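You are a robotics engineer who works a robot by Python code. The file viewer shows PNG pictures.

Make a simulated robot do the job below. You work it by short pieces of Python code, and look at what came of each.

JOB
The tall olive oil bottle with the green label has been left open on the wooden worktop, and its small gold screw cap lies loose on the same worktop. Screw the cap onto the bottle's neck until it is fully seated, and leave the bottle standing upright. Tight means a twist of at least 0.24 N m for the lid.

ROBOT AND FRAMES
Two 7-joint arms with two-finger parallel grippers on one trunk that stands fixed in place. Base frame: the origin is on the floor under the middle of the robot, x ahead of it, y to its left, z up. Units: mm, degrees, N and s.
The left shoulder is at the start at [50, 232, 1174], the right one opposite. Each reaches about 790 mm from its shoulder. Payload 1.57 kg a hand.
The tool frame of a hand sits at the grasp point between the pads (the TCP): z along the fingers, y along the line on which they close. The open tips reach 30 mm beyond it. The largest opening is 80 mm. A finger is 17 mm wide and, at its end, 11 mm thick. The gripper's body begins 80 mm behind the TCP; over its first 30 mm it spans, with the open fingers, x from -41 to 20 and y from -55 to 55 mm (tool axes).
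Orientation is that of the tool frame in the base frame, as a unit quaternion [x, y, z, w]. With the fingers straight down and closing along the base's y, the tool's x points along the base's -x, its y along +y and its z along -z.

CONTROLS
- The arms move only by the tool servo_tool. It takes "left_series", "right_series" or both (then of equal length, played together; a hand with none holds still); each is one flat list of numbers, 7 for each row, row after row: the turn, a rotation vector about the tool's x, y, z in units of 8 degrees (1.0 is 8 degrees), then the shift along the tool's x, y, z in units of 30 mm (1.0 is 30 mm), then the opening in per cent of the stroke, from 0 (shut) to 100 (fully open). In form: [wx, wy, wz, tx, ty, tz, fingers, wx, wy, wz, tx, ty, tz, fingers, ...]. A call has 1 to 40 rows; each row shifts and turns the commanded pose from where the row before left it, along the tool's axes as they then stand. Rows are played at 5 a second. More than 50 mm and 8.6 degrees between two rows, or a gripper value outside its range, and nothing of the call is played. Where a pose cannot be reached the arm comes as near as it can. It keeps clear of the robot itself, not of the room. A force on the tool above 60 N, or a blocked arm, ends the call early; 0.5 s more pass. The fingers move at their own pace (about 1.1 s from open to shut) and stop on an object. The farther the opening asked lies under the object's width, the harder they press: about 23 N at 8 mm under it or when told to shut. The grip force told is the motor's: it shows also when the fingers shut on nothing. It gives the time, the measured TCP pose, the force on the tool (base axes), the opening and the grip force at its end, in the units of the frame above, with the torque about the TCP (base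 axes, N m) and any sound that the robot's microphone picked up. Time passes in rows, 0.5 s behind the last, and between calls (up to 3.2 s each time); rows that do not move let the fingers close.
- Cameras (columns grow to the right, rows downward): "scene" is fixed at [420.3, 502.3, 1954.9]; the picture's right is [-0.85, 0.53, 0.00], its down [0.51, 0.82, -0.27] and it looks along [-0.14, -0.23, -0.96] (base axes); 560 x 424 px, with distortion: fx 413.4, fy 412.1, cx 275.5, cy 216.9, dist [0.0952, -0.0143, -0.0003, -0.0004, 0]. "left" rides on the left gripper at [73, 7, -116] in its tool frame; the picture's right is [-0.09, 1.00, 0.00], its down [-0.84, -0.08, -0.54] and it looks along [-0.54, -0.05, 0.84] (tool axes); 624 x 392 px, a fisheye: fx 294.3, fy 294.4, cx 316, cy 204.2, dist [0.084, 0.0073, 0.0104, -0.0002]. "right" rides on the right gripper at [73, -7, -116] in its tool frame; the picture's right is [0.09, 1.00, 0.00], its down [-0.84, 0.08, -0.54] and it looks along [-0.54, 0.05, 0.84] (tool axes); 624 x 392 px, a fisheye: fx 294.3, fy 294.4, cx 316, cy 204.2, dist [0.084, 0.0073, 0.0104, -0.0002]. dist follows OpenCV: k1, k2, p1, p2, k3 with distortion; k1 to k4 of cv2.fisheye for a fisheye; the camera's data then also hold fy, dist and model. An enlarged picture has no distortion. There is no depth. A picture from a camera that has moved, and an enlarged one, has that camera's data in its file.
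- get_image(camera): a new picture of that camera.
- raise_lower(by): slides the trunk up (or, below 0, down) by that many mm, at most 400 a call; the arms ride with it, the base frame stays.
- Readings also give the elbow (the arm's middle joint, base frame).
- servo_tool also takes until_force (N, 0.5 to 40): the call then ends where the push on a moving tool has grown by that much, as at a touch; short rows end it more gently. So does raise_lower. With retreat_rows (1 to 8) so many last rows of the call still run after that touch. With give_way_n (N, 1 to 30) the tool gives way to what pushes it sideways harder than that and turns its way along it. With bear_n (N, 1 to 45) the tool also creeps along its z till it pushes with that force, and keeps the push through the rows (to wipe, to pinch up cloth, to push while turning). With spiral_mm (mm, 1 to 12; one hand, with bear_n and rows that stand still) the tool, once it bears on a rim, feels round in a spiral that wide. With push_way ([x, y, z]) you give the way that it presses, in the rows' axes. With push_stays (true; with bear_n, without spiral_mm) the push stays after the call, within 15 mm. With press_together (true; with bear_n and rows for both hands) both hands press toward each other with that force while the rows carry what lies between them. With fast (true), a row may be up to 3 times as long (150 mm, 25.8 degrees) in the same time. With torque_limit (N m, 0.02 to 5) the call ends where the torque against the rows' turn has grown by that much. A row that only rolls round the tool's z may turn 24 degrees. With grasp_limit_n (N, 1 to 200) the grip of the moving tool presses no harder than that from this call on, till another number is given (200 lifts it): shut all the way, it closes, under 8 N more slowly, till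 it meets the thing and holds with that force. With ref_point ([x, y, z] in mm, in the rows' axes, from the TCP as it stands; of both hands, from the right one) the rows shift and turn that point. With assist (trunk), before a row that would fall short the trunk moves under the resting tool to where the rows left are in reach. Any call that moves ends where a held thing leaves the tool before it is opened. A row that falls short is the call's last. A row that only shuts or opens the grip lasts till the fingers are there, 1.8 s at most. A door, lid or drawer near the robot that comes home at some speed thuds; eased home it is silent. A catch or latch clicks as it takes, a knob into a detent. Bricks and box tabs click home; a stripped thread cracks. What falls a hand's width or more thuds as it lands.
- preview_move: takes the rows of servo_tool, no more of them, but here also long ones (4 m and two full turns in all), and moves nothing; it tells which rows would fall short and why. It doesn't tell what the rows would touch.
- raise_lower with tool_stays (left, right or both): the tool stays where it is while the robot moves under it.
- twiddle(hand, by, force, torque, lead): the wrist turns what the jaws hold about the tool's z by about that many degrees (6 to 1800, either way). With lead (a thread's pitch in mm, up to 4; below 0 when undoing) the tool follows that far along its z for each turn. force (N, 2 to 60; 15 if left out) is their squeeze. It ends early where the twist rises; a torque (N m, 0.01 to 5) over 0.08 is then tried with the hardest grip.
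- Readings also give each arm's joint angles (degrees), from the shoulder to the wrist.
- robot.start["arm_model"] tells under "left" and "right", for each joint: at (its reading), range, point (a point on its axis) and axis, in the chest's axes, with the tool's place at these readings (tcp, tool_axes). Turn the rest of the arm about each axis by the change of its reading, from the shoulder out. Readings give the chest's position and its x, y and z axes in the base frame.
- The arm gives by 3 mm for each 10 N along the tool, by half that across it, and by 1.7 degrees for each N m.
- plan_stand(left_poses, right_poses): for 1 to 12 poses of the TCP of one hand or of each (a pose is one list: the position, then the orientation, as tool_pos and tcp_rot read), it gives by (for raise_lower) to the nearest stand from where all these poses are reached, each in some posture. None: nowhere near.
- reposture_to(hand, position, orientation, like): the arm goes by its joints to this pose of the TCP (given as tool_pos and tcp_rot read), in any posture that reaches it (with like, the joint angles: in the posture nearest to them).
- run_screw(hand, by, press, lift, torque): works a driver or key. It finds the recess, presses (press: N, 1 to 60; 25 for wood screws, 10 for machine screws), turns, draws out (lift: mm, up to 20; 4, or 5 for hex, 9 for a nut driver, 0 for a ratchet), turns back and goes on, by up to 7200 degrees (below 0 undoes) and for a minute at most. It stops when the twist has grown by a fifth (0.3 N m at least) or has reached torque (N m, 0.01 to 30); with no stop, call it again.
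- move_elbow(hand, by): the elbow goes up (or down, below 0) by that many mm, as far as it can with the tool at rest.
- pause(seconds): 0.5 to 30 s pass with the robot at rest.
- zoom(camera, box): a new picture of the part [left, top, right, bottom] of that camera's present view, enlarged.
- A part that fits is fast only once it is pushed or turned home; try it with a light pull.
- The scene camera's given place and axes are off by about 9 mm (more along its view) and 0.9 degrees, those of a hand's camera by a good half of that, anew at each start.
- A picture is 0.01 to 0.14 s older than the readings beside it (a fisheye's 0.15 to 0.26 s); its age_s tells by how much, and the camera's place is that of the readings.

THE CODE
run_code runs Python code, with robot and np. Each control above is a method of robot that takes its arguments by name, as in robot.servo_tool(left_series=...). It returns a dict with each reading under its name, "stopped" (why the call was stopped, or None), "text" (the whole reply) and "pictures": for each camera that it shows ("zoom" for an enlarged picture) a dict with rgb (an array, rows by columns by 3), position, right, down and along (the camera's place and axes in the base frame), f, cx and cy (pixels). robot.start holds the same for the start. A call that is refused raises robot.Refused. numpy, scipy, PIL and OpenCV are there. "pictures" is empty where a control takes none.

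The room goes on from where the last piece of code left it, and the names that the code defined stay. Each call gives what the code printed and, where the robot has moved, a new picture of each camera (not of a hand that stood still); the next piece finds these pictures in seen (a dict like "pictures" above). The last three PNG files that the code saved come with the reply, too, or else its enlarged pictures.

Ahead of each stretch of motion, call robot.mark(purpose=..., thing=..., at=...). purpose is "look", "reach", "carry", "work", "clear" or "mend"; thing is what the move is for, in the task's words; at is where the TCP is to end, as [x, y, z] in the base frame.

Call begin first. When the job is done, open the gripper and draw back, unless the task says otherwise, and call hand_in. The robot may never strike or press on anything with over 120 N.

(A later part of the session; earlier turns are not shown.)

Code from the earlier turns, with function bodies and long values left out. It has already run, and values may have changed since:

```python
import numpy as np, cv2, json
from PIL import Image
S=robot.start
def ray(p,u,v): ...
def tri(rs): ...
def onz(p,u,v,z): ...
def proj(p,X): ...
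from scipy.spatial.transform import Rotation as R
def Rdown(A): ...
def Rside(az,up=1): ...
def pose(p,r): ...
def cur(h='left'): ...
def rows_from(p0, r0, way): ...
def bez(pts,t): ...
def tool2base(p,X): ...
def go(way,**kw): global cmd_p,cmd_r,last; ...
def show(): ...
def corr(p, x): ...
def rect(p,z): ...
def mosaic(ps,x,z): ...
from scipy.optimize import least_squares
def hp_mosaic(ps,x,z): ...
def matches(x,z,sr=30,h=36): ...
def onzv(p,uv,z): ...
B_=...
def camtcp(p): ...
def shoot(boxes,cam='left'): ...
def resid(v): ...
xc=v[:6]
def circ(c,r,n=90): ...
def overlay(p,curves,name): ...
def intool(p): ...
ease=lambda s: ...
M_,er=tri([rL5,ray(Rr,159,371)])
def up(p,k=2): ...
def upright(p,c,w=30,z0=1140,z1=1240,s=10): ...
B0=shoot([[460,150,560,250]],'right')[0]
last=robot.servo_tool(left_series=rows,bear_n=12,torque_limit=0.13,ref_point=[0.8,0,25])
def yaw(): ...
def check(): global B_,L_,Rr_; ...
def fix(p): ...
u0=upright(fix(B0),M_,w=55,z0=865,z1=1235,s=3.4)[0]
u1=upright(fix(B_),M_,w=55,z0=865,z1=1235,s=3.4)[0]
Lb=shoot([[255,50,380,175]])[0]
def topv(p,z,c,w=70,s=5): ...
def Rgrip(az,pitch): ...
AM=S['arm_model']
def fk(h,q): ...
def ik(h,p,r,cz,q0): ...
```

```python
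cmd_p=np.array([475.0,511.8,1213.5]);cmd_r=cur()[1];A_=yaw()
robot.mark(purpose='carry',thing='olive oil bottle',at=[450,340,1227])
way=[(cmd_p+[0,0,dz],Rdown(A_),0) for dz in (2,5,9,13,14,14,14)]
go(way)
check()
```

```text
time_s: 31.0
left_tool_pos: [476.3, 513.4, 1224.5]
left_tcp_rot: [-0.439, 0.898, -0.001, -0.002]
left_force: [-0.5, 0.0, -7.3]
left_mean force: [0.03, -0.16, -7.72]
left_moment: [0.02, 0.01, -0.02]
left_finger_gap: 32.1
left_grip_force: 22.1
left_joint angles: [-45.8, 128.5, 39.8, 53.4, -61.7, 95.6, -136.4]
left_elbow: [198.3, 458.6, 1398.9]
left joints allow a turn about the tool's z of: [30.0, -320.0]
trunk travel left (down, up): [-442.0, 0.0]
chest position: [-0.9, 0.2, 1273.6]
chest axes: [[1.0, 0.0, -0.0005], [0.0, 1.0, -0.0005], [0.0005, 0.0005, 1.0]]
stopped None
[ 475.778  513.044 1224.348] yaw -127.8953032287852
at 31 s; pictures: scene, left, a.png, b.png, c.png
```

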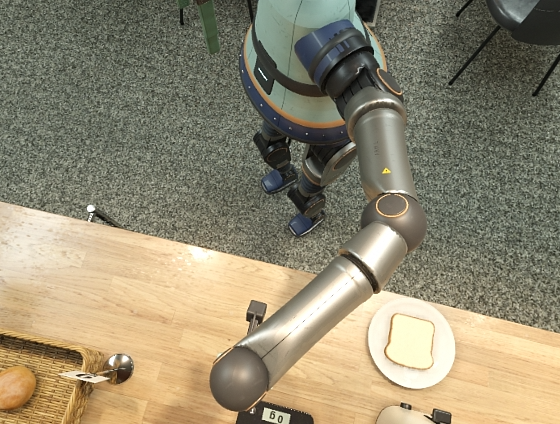

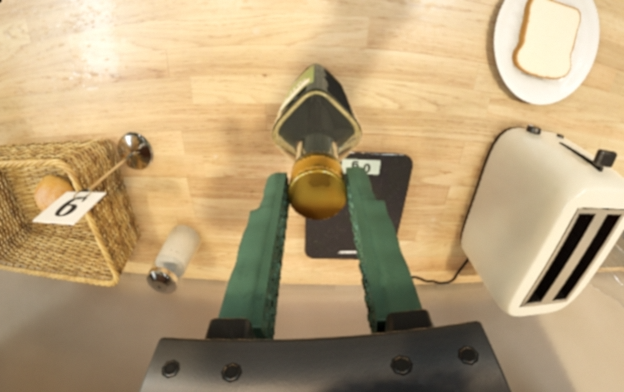

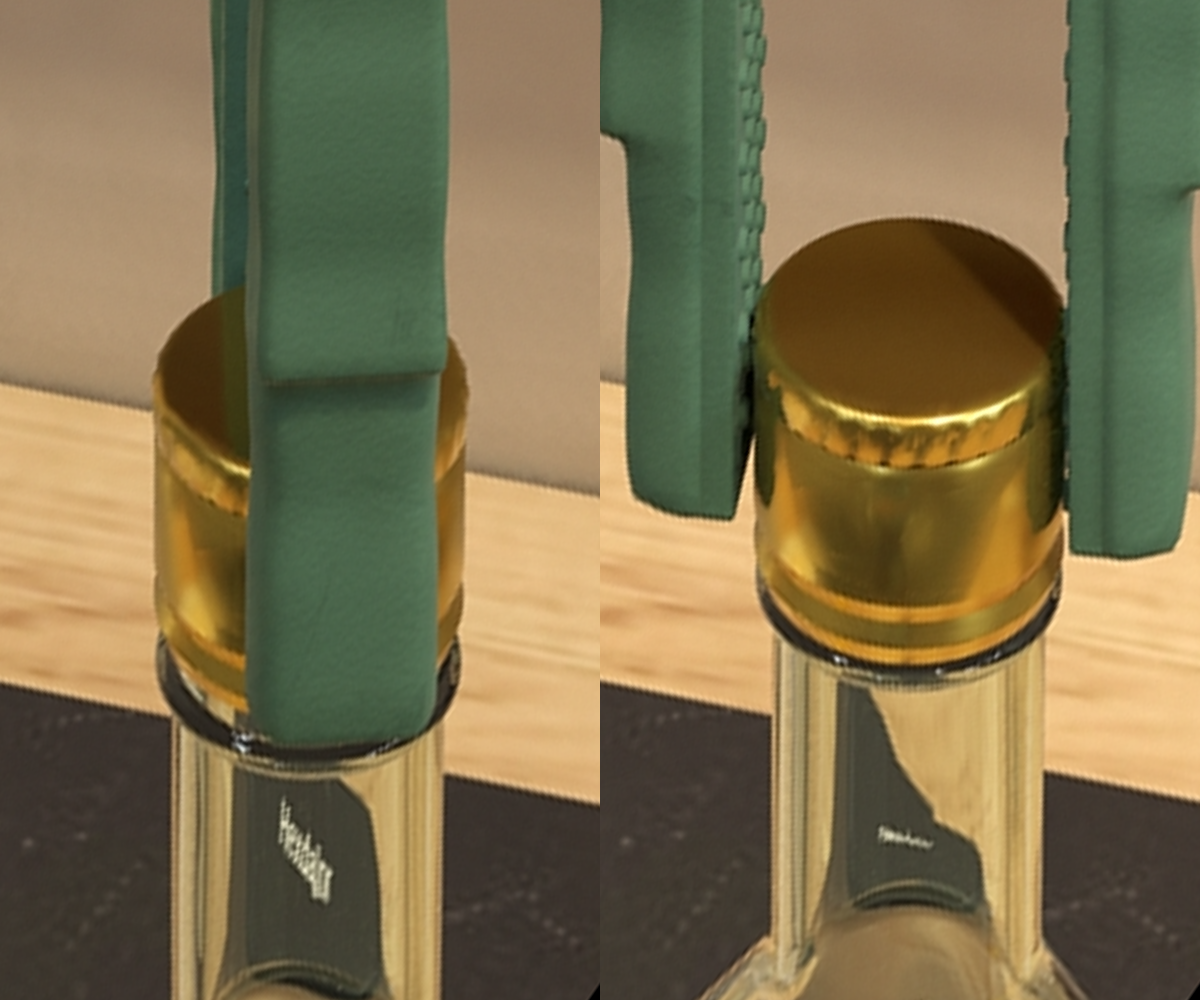

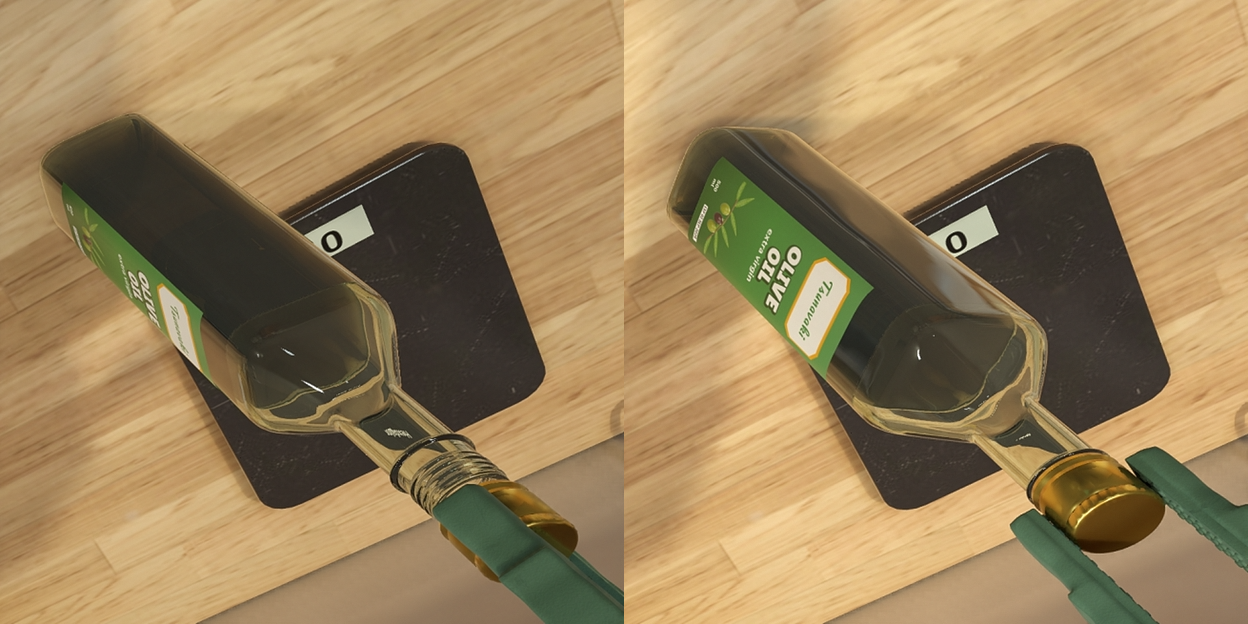

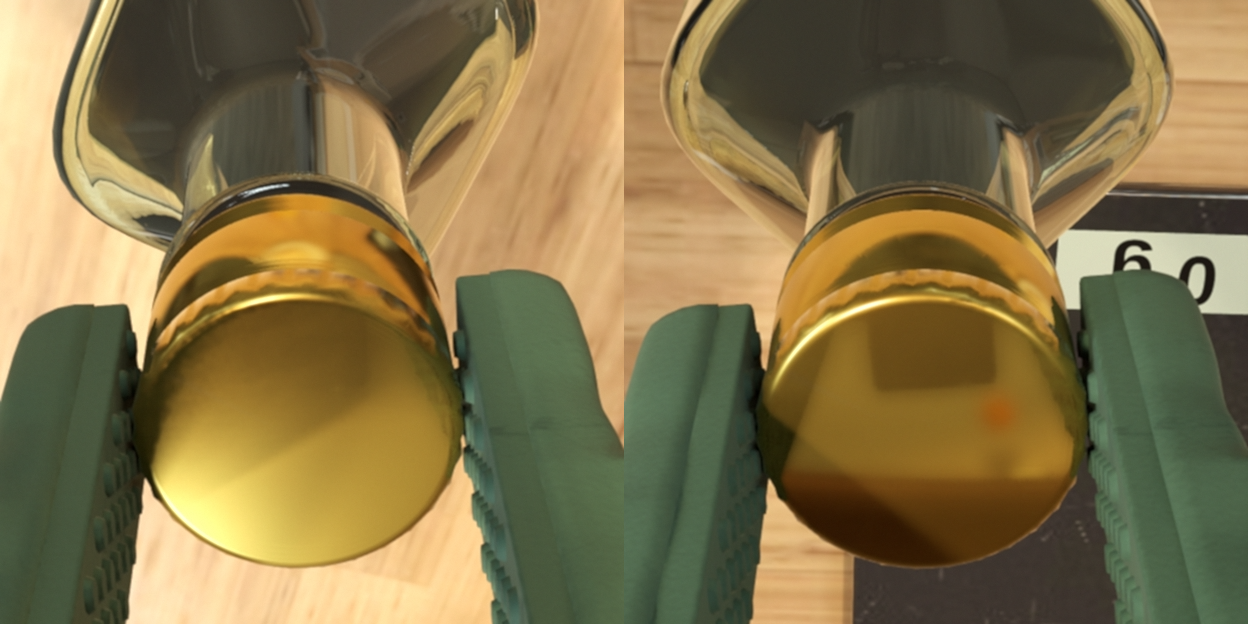

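```python
from scipy.spatial.transform import Slerp
Q=np.array([452.,338.]);AZ=76;Rg=Rgrip(AZ,10);zg=Rg.apply([0,0,1])
Pg=np.array([*Q,1065.])-8*zg;Ppre=Pg-75*zg
rp,rr=cur('right');rp=np.array([279.3,55.8,1455.3])
n=22;sl=Slerp([0,1],R.concatenate([rr,Rg]))
sm=lambda s: s*s*(3-2*s)
wl=[(cmd_p+(np.array([*Q,1230])-cmd_p)*sm((i+1)/n),Rdown(A_+75*sm((i+1)/n)),0) for i in range(n)]
wr=[(bez([rp,(385,170,1200),Ppre-60*zg+[0,0,15],Ppre],ease((i+1)/n)),sl(ease((i+1)/n)),100) for i in range(n)]
wl.append(wl[-1]);wr.append(wr[-1])
print(max(np.linalg.norm(a[0]-b[0]) for a,b in zip(wr[:-1],wr[1:])))
pv=robot.preview_move(left_series=rows_from(cmd_p,cmd_r,wl+[wl[-1]]*3),right_series=rows_from(rp,rr,wr+[(Ppre+k*25*zg,Rg,100) for k in (1,2,3)]))['text'];print(pv)
def showall(): print(last['text']);print('stopped',last['stopped'])
if 'every row' in pv:
    robot.mark(purpose='carry',thing='olive oil bottle',at=[452,338,1230])
    last=robot.servo_tool(left_series=rows_from(cmd_p,cmd_r,wl),right_series=rows_from(rp,rr,wr));showall()
    cmd_p,cmd_r=wl[-1][0],wl[-1][1];rp,rr=wr[-1][0],wr[-1][1];print(rp,cmd_p)
```

```text
33.52482301384214
every row is in reach
time_s: 36.7
left_tool_pos: [453.3, 340.1, 1228.8]
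left_tcp_rot: [0.894, -0.449, -0.001, 0.001]
left_force: [-1.5, 0.6, -7.8]
left_moment: [0.0, -0.01, 0.0]
left_finger_gap: 32.1
left_grip_force: 21.8
left_joint angles: [-32.1, 136.4, 33.4, 86.8, -51.5, 85.1, -32.1]
left_elbow: [181.3, 426.1, 1457.4]
right_tool_pos: [432.2, 258.9, 1079.4]
right_tcp_rot: [0.604, 0.471, 0.506, -0.397]
right_force: [0.0, 0.6, 0.3]
right_moment: [0.01, 0.0, 0.04]
right_finger_gap: 80.0
right_grip_force: 0.0
right_joint angles: [71.6, 0.8, -98.7, 80.6, -27.4, -6.9, -78.3]
right_elbow: [329.0, -214.5, 1179.3]
left joints allow a turn about the tool's z of: [150.0, -210.0]
right joints allow a turn about the tool's z of: [230.0, -170.0]
trunk travel left (down, up): [-442.0, 0.0]
chest position: [-0.9, 0.1, 1273.7]
chest axes: [[1.0, 0.0, -0.0005], [0.0, 1.0, -0.0005], [0.0005, 0.0005, 1.0]]
stopped None
[ 432.226  258.689 1079.413] [ 452.  338. 1230.]
at 37 s; pictures: scene, right, left
```

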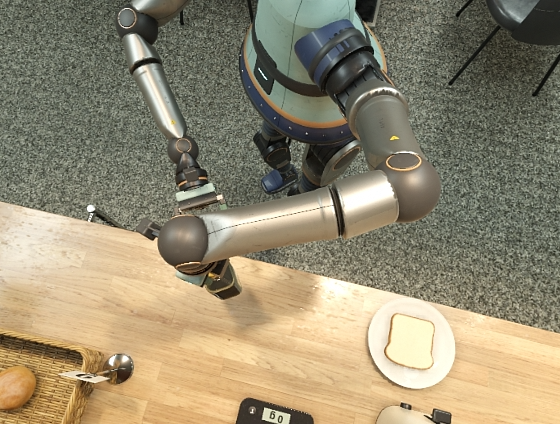

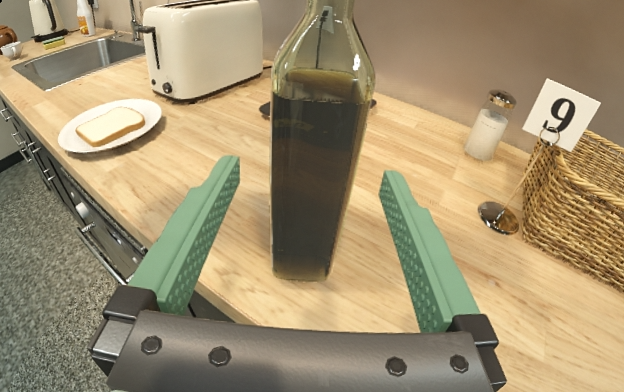

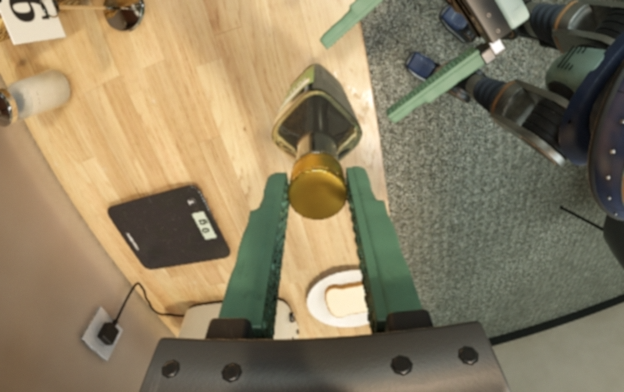

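```python
Rz=shoot([[205,60,415,270]],'right')[0]
Lz=shoot([[255,0,425,170]])[0]
tr,qr=cur('right');tl,ql=Lz['tcp']
cb=tl+ql.apply([0.8,0,0]);print(cb,qr.inv().apply([*cb[:2],1065]-tr))
def sq(c,az,z,h=30,rc=10):
    pts=[]
    for k in range(4):
        for a in np.linspace(0,90,8):
            b=np.radians(90*k+a);m=np.radians(90*k+45);pts.append((h-rc)*1.41421*np.array([np.cos(m),np.sin(m),0])+rc*np.array([np.cos(b),np.sin(b),0]))
        for s in np.linspace(-(h-rc),h-rc,12): pts.append(R.from_euler('z',90*k,degrees=True).apply([h,s,0]))
    return R.from_euler('z',az,degrees=True).apply(pts)+[c[0],c[1],z]
ft=tr+qr.apply([[8.35*a,40.3*b,30] for a in (1,-1) for b in (1,-1)])
cv=[sq(cb,AZ,1065),sq(cb,AZ,1118),sq(cb,AZ,926),ft]
overlay(up(Rz,1.5),cv,'a.png');overlay(up(corr(Lz,xc),1.5),cv,'b.png')
```

```text
[ 453.202  338.782 1229.011] [ 0.105  1.146 83.835]
at 37 s; pictures: a.png, b.png
```

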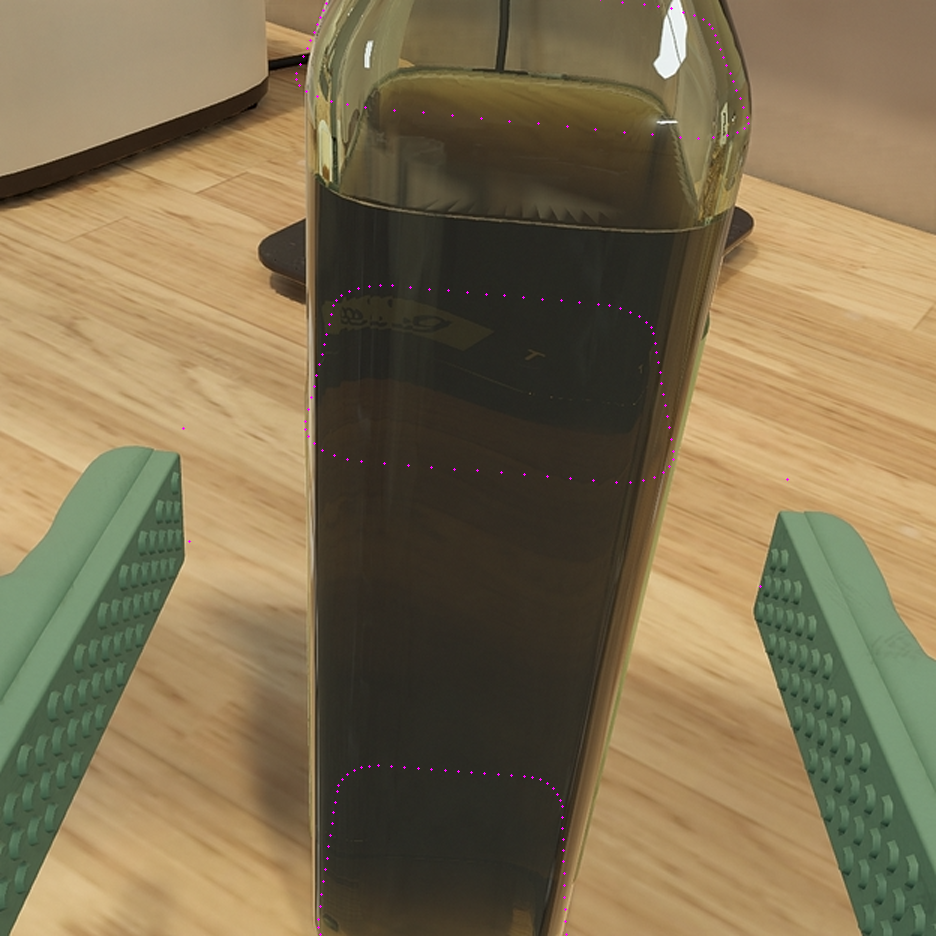

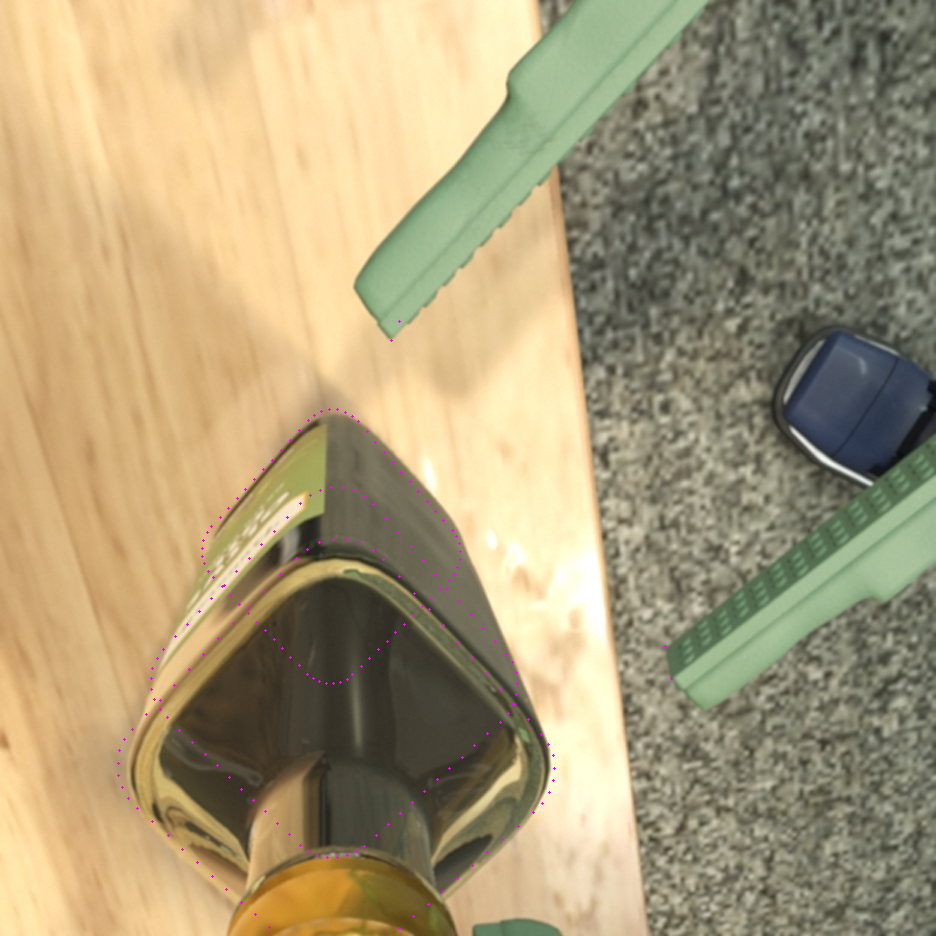

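```python
def gor(way,**kw):
    global last,rp,rr
    last=robot.servo_tool(right_series=rows_from(rp,rr,way),**kw)
    rp,rr=np.array(way[-1][0],float),way[-1][1];showall()
tg=rp+rr.apply([0,1.4,77])
robot.mark(purpose='reach',thing='olive oil bottle',at=[float(a) for a in tg])
way=[(rp+rr.apply([0,y,z]),rr,g) for y,z,g in [(.7,12,100),(1.4,32,100),(1.4,53,100),(1.4,69,97),(1.4,77,88),(1.4,77,78),(1.4,77,0),(1.4,77,0),(1.4,77,0)]]
gor(way)
```

```text
time_s: 39.3
left_tool_pos: [454.9, 339.0, 1229.4]
left_tcp_rot: [0.894, -0.449, 0.0, 0.001]
left_force: [0.1, 0.1, -9.2]
left_mean force: [0.2, -0.56, -8.28]
left_moment: [-0.03, -0.04, -0.01]
left_finger_gap: 32.1
left_grip_force: 22.1
left_joint angles: [-32.2, 136.3, 33.5, 86.8, -51.4, 85.0, -32.1]
left_elbow: [181.3, 426.1, 1457.4]
right_tool_pos: [451.5, 331.5, 1065.5]
right_tcp_rot: [0.604, 0.474, 0.505, -0.394]
right_force: [0.1, 1.1, 0.6]
right_mean force: [-0.4, 0.15, 0.35]
right_moment: [-0.02, -0.04, 0.01]
right_finger_gap: 61.7
right_grip_force: 23.1
right_joint angles: [65.8, -16.1, -92.5, 54.5, -31.7, 3.1, -80.6]
right_elbow: [302.1, -129.0, 1158.9]
right joints allow a turn about the tool's z of: [340.0, -130.0]
trunk travel left (down, up): [-442.0, 0.0]
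chest position: [-0.8, 0.2, 1273.7]
chest axes: [[1.0, 0.0, -0.0006], [0.0, 1.0, -0.0005], [0.0006, 0.0005, 1.0]]
stopped None
at 39 s; pictures: scene, right
```

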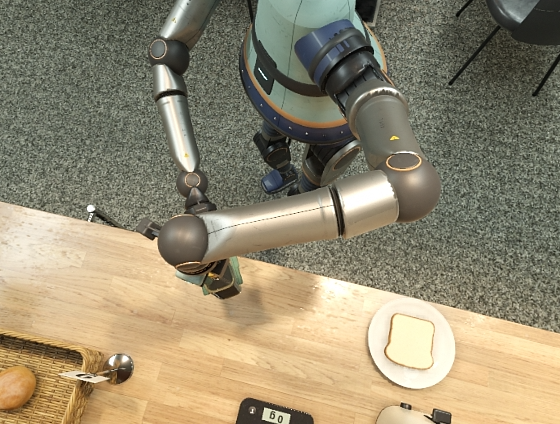

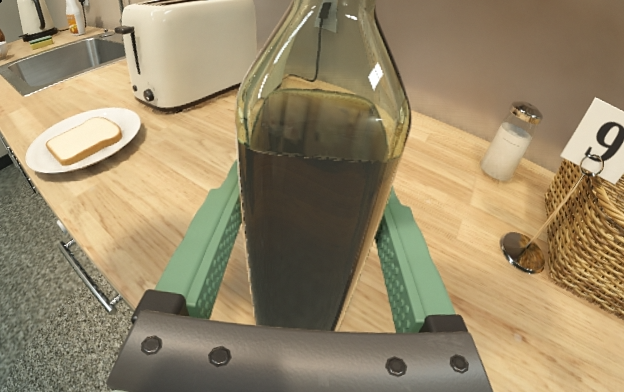

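```python
La=shoot([[265,120,375,230]])[0];y0=yaw()
robot.mark(purpose='work',thing='gold screw cap',at=[453,339,1229])
rows=[0,0,0.5,0,0,0.04/30,0]*25
last=robot.servo_tool(left_series=rows,torque_limit=0.35,ref_point=[0.8,0,25]);showall();print('turned',y0-yaw())
Lb=shoot([[265,120,375,230]])[0]
Image.fromarray(np.hstack([La['rgb'],Lb['rgb']])).save('c.png')
```

```text
time_s: 41.7
left_tool_pos: [455.2, 338.5, 1229.9]
left_tcp_rot: [0.807, -0.59, -0.001, 0.002]
left_force: [-1.2, 0.0, -9.0]
left_moment: [-0.05, 0.09, -0.33]
left_finger_gap: 31.6
left_grip_force: 21.9
left_joint angles: [-33.5, 135.2, 36.2, 86.6, -53.1, 86.4, -50.2]
left_elbow: [183.2, 431.4, 1443.9]
right_tool_pos: [451.5, 331.2, 1065.3]
right_tcp_rot: [0.604, 0.471, 0.507, -0.396]
right_force: [1.1, 0.5, 0.8]
right_moment: [-0.02, 0.07, 0.38]
right_finger_gap: 61.7
right_grip_force: 22.9
right_joint angles: [65.2, -16.0, -92.0, 54.6, -32.0, 3.1, -81.0]
right_elbow: [298.9, -133.2, 1156.2]
left joints allow a turn about the tool's z of: [130.0, -230.0]
trunk travel left (down, up): [-442.0, 0.0]
chest position: [-0.8, 0.0, 1273.7]
chest axes: [[1.0, 0.0, -0.0006], [0.0, 1.0, -0.0003], [0.0006, 0.0003, 1.0]]
stopped in row 6 (left hand): the torque grew by the amount asked; the commanded pose is now the measured one
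stopped stopped in row 6 (left hand): the torque grew by the amount asked; the commanded pose is now the measured one
turned 19.006235529692013
at 42 s; pictures: scene, left, c.png
```

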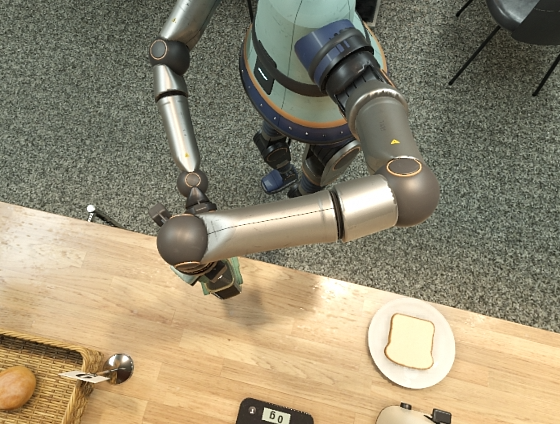

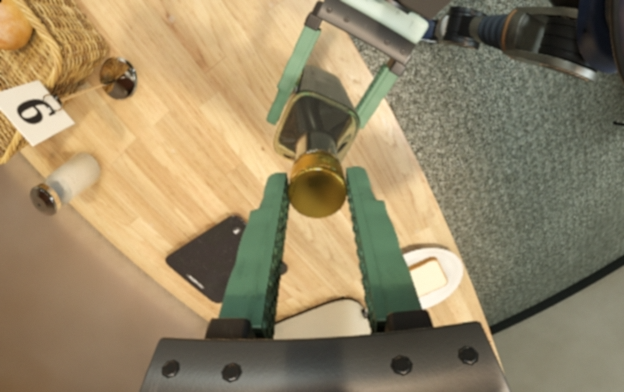

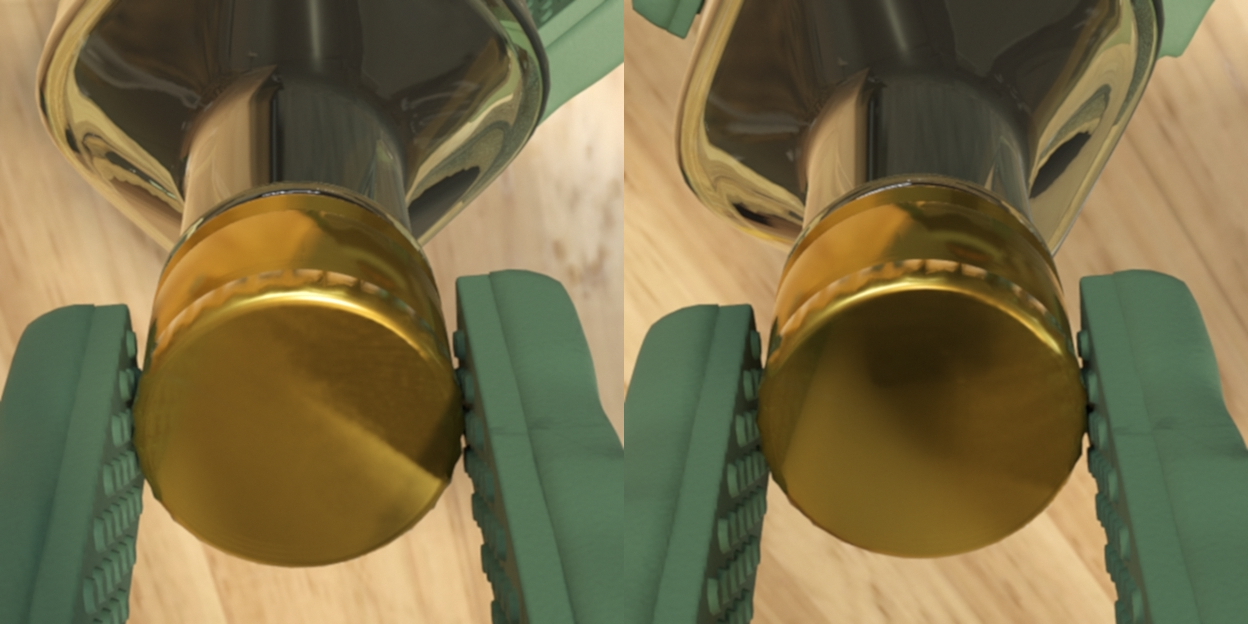

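```python
y1=yaw()
rows=[0,0,1.17/8,0,0,0,0]*3+[0,0,0,0,0,0,0]*2
last=robot.servo_tool(left_series=rows,ref_point=[1.2,0,25]);showall();print('turned',y1-yaw())
Lc=shoot([[265,120,375,230]])[0]
Image.fromarray(np.hstack([Lb['rgb'],Lc['rgb']])).save('c.png')
```

```text
time_s: 42.9
left_tool_pos: [455.4, 339.1, 1229.5]
left_tcp_rot: [0.8, -0.599, 0.0, 0.001]
left_force: [0.1, 0.2, -6.4]
left_mean force: [-0.08, 0.0, -5.77]
left_moment: [0.02, -0.04, 0.38]
left_finger_gap: 31.6
left_grip_force: 21.7
left_joint angles: [-33.6, 135.0, 36.3, 86.6, -53.3, 86.4, -51.7]
left_elbow: [183.5, 433.4, 1444.5]
right_tool_pos: [453.0, 332.5, 1066.4]
right_tcp_rot: [0.609, 0.465, 0.511, -0.39]
right_force: [-0.8, -0.6, 0.3]
right_mean force: [-0.5, 0.05, 0.32]
right_moment: [0.04, -0.01, -0.38]
right_finger_gap: 61.7
right_grip_force: 22.7
right_joint angles: [65.5, -16.1, -92.8, 55.3, -31.6, 0.8, -80.5]
right_elbow: [302.7, -129.4, 1156.8]
left joints allow a turn about the tool's z of: [120.0, -230.0]
trunk travel left (down, up): [-442.0, 0.0]
chest position: [-0.9, 0.1, 1273.7]
chest axes: [[1.0, 0.0, -0.0006], [0.0, 1.0, -0.0004], [0.0006, 0.0004, 1.0]]
stopped None
turned 1.3068180316791427
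at 43 s; pictures: scene, c.png
```

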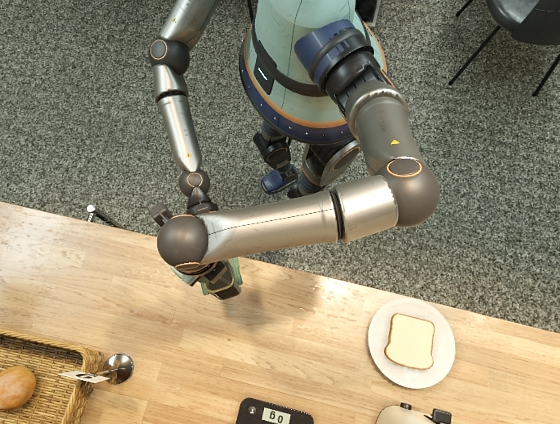

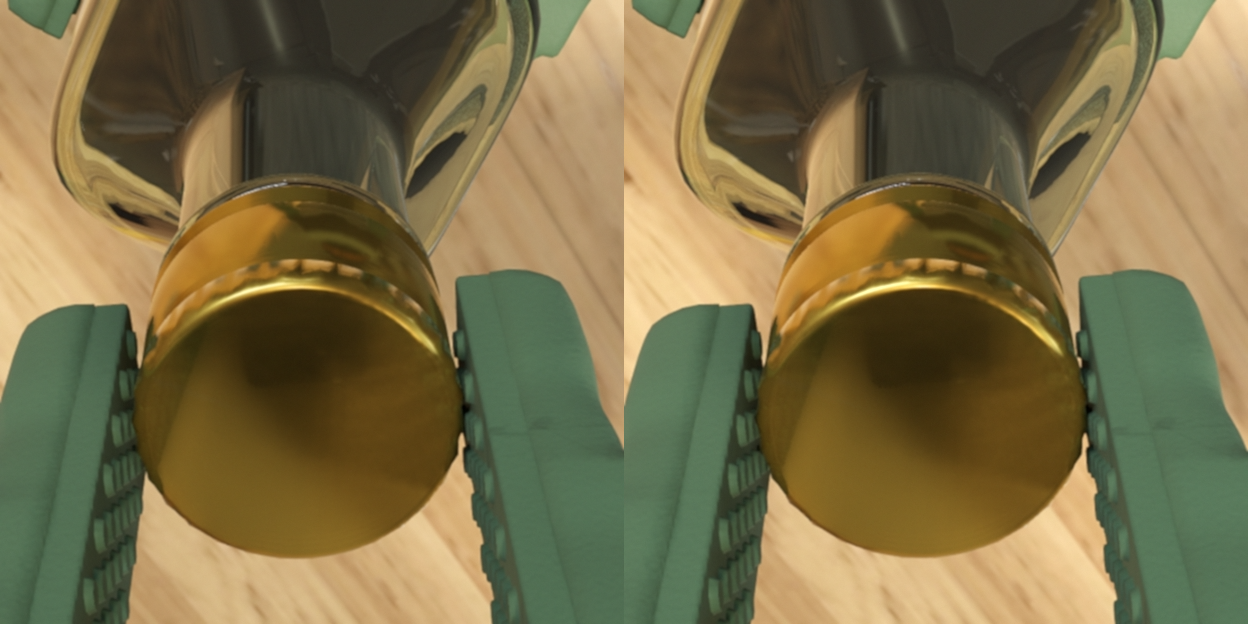

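```python
A2=y1-3.5+1.0   # commanded yaw, about
cmd_p=np.array([454.0,337.8,1231.5]);cmd_r=Rdown(A2)
robot.mark(purpose='clear',thing='olive oil bottle',at=[float(a) for a in rp-110*zg])
rp0=rp.copy()
gor([(rp0,rr,100)]+[(rp0-110*zg*ease((i+1)/5),rr,100) for i in range(5)])
Ld=shoot([[265,120,375,230]])[0]
if last['stopped'] is None and last['left_force'][2]<-5.5:
    robot.mark(purpose='carry',thing='olive oil bottle',at=[476,513,1214])
    n=15;end=np.array([476.0,513.0,1223.])
    way=[(bez([cmd_p,[474,495,1233],end],sm((i+1)/n)),Rdown(A2-40*sm((i+1)/n)),0) for i in range(n)]
    go(way)
    if last['stopped'] is None and last['left_force'][2]<-5.5:
        last=robot.servo_tool(left_series=[0,0,0,0,0,1.2/30,0]*10,until_force=6.5);show()
Le=shoot([[265,120,375,230]])[0]
Image.fromarray(np.hstack([Ld['rgb'],Le['rgb']])).save('c.png')
```

```text
time_s: 45.0
left_tool_pos: [454.4, 339.1, 1227.7]
left_tcp_rot: [0.795, -0.606, 0.0, 0.002]
left_force: [0.5, -0.1, -7.6]
left_moment: [0.01, 0.03, -0.04]
left_finger_gap: 31.6
left_grip_force: 21.9
left_joint angles: [-33.7, 135.0, 36.4, 86.7, -53.4, 86.4, -52.3]
left_elbow: [186.1, 433.2, 1446.2]
right_tool_pos: [425.2, 227.2, 1084.6]
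right_tcp_rot: [0.606, 0.469, 0.508, -0.393]
right_force: [-0.2, 0.5, -0.5]
right_moment: [-0.01, 0.02, 0.01]
right_finger_gap: 79.6
right_grip_force: 0.1
right_joint angles: [73.6, 7.0, -100.4, 89.3, -27.6, -10.0, -77.0]
right_elbow: [331.0, -246.5, 1186.1]
right joints allow a turn about the tool's z of: [240.0, -170.0]
trunk travel left (down, up): [-442.0, 0.0]
chest position: [-0.8, 0.1, 1273.7]
chest axes: [[1.0, 0.0, -0.0006], [0.0, 1.0, -0.0004], [0.0006, 0.0004, 1.0]]
stopped None
time_s: 48.2
left_tool_pos: [475.6, 514.4, 1222.2]
left_tcp_rot: [-0.542, 0.84, 0.001, -0.004]
left_force: [-1.0, -0.3, -7.4]
left_moment: [0.01, 0.02, -0.04]
left_finger_gap: 31.6
left_grip_force: 21.7
left_joint angles: [-44.8, 129.0, 36.6, 53.9, -59.8, 94.6, -123.2]
left_elbow: [196.8, 454.3, 1402.6]
left joints allow a turn about the tool's z of: [50.0, -310.0]
trunk travel left (down, up): [-442.0, 0.0]
chest position: [-0.8, 0.4, 1273.7]
chest axes: [[1.0, 0.0, -0.0006], [0.0, 1.0, -0.0007], [0.0006, 0.0007, 1.0]]
stopped None
time_s: 50.5
left_tool_pos: [475.3, 513.6, 1215.5]
left_tcp_rot: [-0.543, 0.84, 0.001, -0.003]
left_force: [-0.5, -0.8, -6.2]
left_moment: [0.06, -0.02, 0.0]
left_finger_gap: 31.6
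left_grip_force: 21.6
left_joint angles: [-45.0, 128.7, 36.3, 54.7, -59.8, 93.7, -122.9]
left_elbow: [197.9, 454.2, 1400.0]
left joints allow a turn about the tool's z of: [50.0, -310.0]
trunk travel left (down, up): [-443.0, 0.0]
chest position: [-1.0, 0.1, 1273.6]
chest axes: [[1.0, 0.0, -0.0004], [0.0, 1.0, -0.0004], [0.0004, 0.0004, 1.0]]
stopped in row 9 (left hand): the force on the tool changed by as much as was asked; the commanded pose now lies on the row's line, as far along as the tool got
stopped stopped in row 9 (left hand): the force on the tool changed by as much as was asked; the commanded pose now lies on the row's line, as far along as the tool got
at 51 s; pictures: scene, right, left, c.png
```

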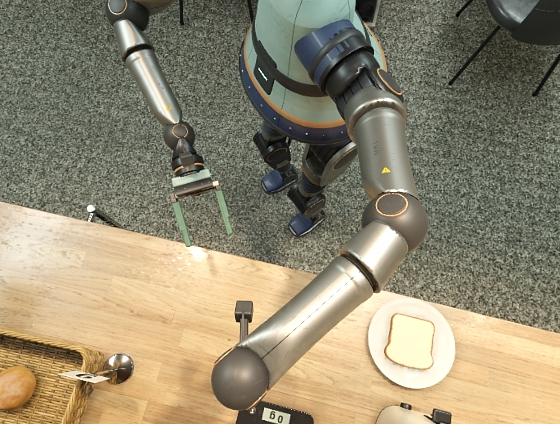

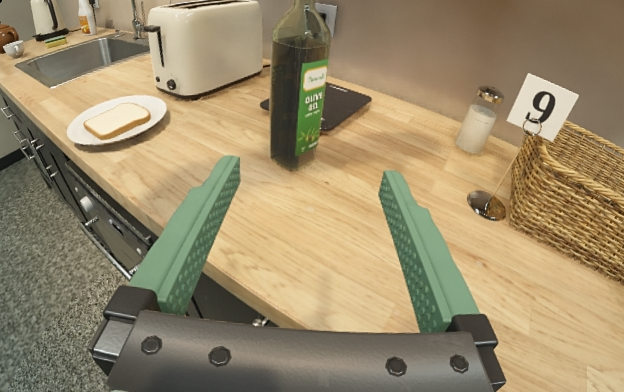

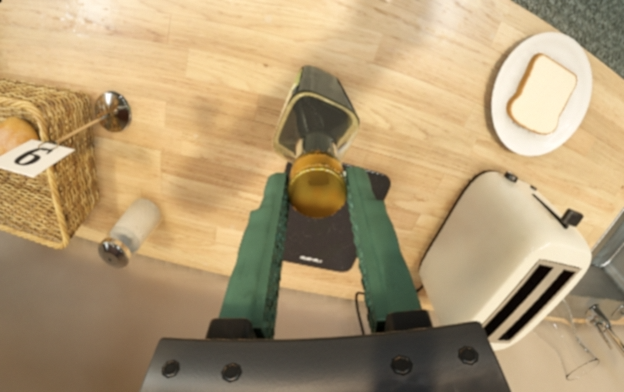

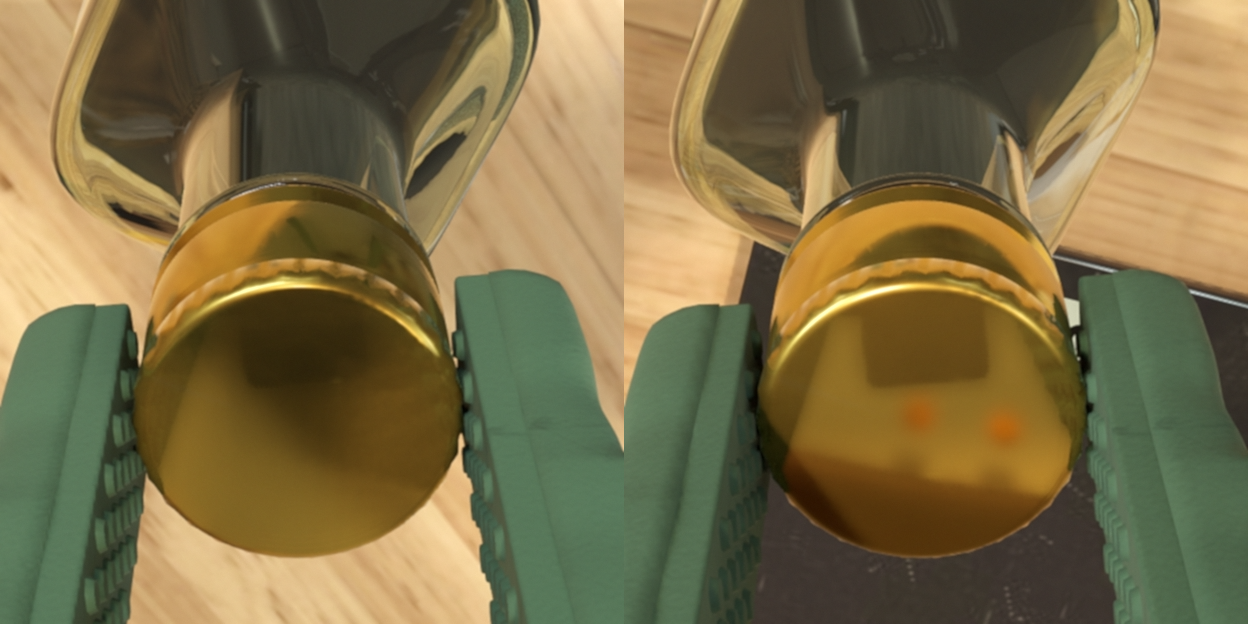

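```python
last=robot.servo_tool(left_series=[0,0,0,0,0,1.0/30,0]*2+[0]*14);show()
if last['left_mean force'][2]>-3:
    cmd_p,cmd_r=cur()
    end=np.array([415,425,1280.]);n=8
    robot.mark(purpose='clear',thing='gold screw cap',at=[415,425,1280])
    way=[(cmd_p,cmd_r,65)]+[(bez([cmd_p,cmd_p+[-3,-6,45],end],ease((i+1)/n)),cmd_r,min(100,65+8*(i+1))) for i in range(n)]
    way.append(way[-1])
    pv=robot.preview_move(left_series=rows_from(cmd_p,cmd_r,way))['text'];print(pv)
    if 'every row' in pv:
        go(way)
        shoot([[215,315,315,405]],'scene');shoot([[220,0,400,180]],'right')
        u=proj(corr(dict(last['pictures']['left'],tcp=cur()),xc),[476,513,1150])[0] if 'left' in last['pictures'] else (320,250)
        shoot([[int(u[0])-80,int(u[1])-90,int(u[0])+80,int(u[1])+70]])
```

```text
time_s: 51.4
left_tool_pos: [474.2, 514.0, 1216.1]
left_tcp_rot: [-0.543, 0.84, 0.001, -0.004]
left_force: [-0.1, -0.9, -4.0]
left_mean force: [-0.4, -0.37, -3.3]
left_moment: [0.01, -0.02, 0.0]
left_finger_gap: 31.6
left_grip_force: 21.0
left_joint angles: [-44.7, 128.4, 36.2, 55.2, -59.9, 93.6, -122.7]
left_elbow: [197.3, 455.7, 1400.8]
left joints allow a turn about the tool's z of: [50.0, -310.0]
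trunk travel left (down, up): [-443.0, 0.0]
chest position: [-1.1, 0.0, 1273.7]
chest axes: [[1.0, 0.0, -0.0003], [0.0, 1.0, -0.0003], [0.0003, 0.0003, 1.0]]
stopped None
at 51 s; pictures: scene
```

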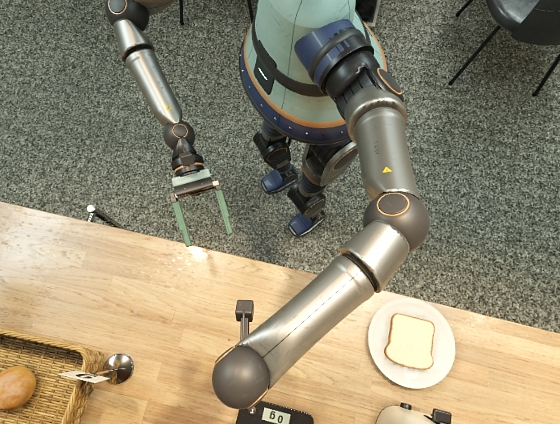

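```python
cmd_p,cmd_r=np.array([475,513.5,1215.5]),cur()[1]
end=np.array([415,425,1280.]);n=8
robot.mark(purpose='clear',thing='gold screw cap',at=[415,425,1280])
p1=cmd_p-[0,0,1.5]
way=[(p1,cmd_r,0),(p1,cmd_r,65)]+[(bez([p1,p1+[-3,-6,45],end],ease((i+1)/n)),cmd_r,min(100,65+8*(i+1))) for i in range(n)]
way.append(way[-1])
pv=robot.preview_move(left_series=rows_from(cmd_p,cmd_r,way))['text'];print(pv)
if 'every row' in pv:
    go(way)
    shoot([[215,315,315,405]],'scene');shoot([[220,0,400,180]],'right')
    pl=robot.get_image(camera='left')['pictures']['left']
    u=proj(corr(dict(pl,tcp=cur()),xc),np.array([476,513,1150.]))[0]
    shoot([[int(u[0])-70,int(u[1])-70,int(u[0])+70,int(u[1])+70]])
```

```text
every row is in reach
time_s: 54.8
left_tool_pos: [413.1, 425.7, 1276.7]
left_tcp_rot: [-0.543, 0.84, 0.001, -0.004]
left_force: [0.0, 1.1, 0.7]
left_moment: [0.01, -0.03, -0.01]
left_finger_gap: 77.6
left_grip_force: 0.1
left_joint angles: [-24.1, 124.8, 34.7, 81.8, -59.1, 99.7, -102.2]
left_elbow: [139.9, 469.9, 1428.9]
left joints allow a turn about the tool's z of: [70.0, -290.0]
trunk travel left (down, up): [-443.0, 0.0]
chest position: [-1.4, -0.3, 1273.7]
chest axes: [[1.0, 0.0, 0.0], [0.0, 1.0, 0.0], [0.0, 0.0, 1.0]]
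stopped None
at 55 s; pictures: scene, left, 325_zoom.png, 326_zoom.png, 328_zoom.png
```

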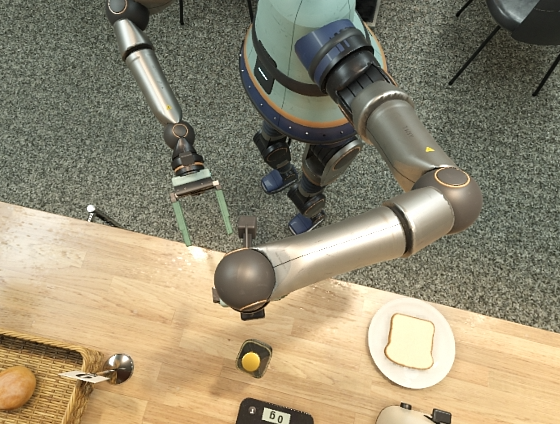

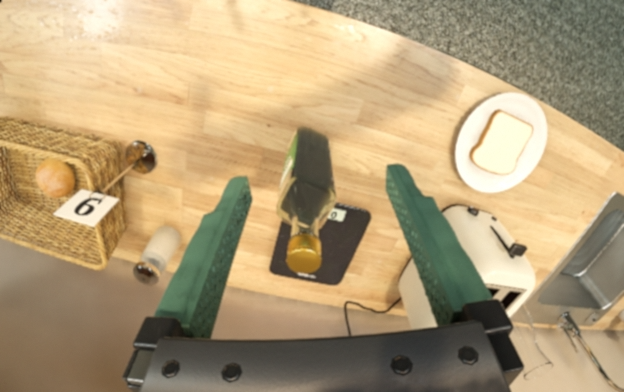

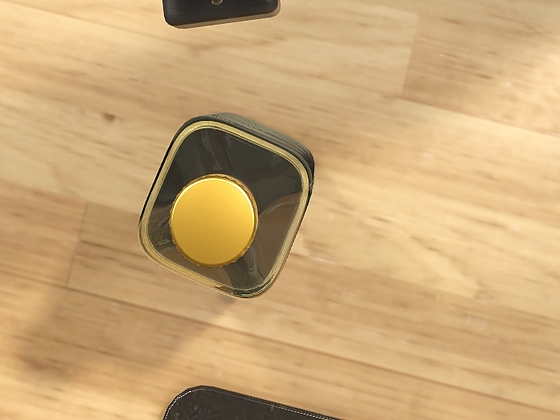

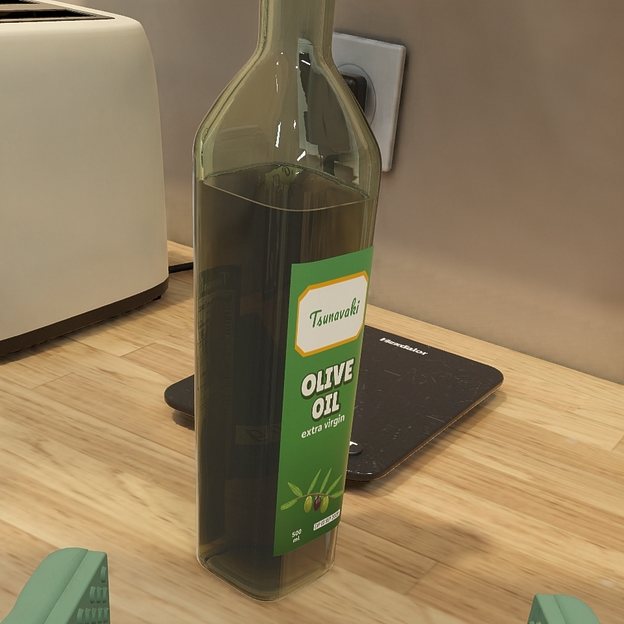

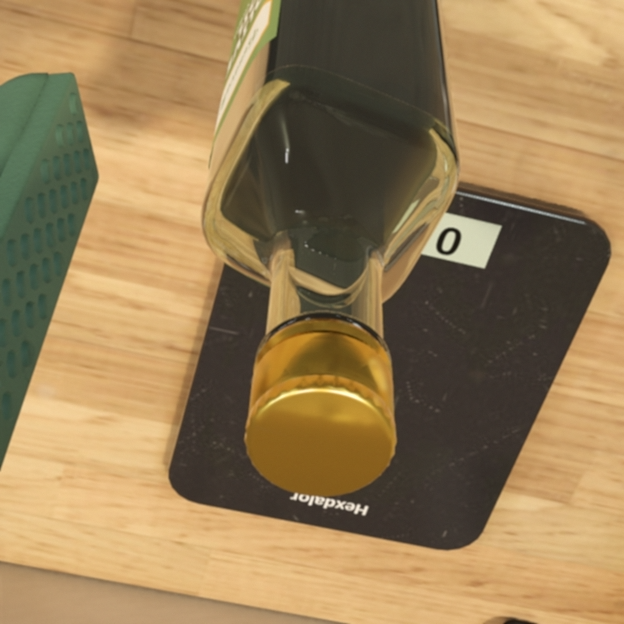

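Request:
hand_in()

```text
Handed in.
```

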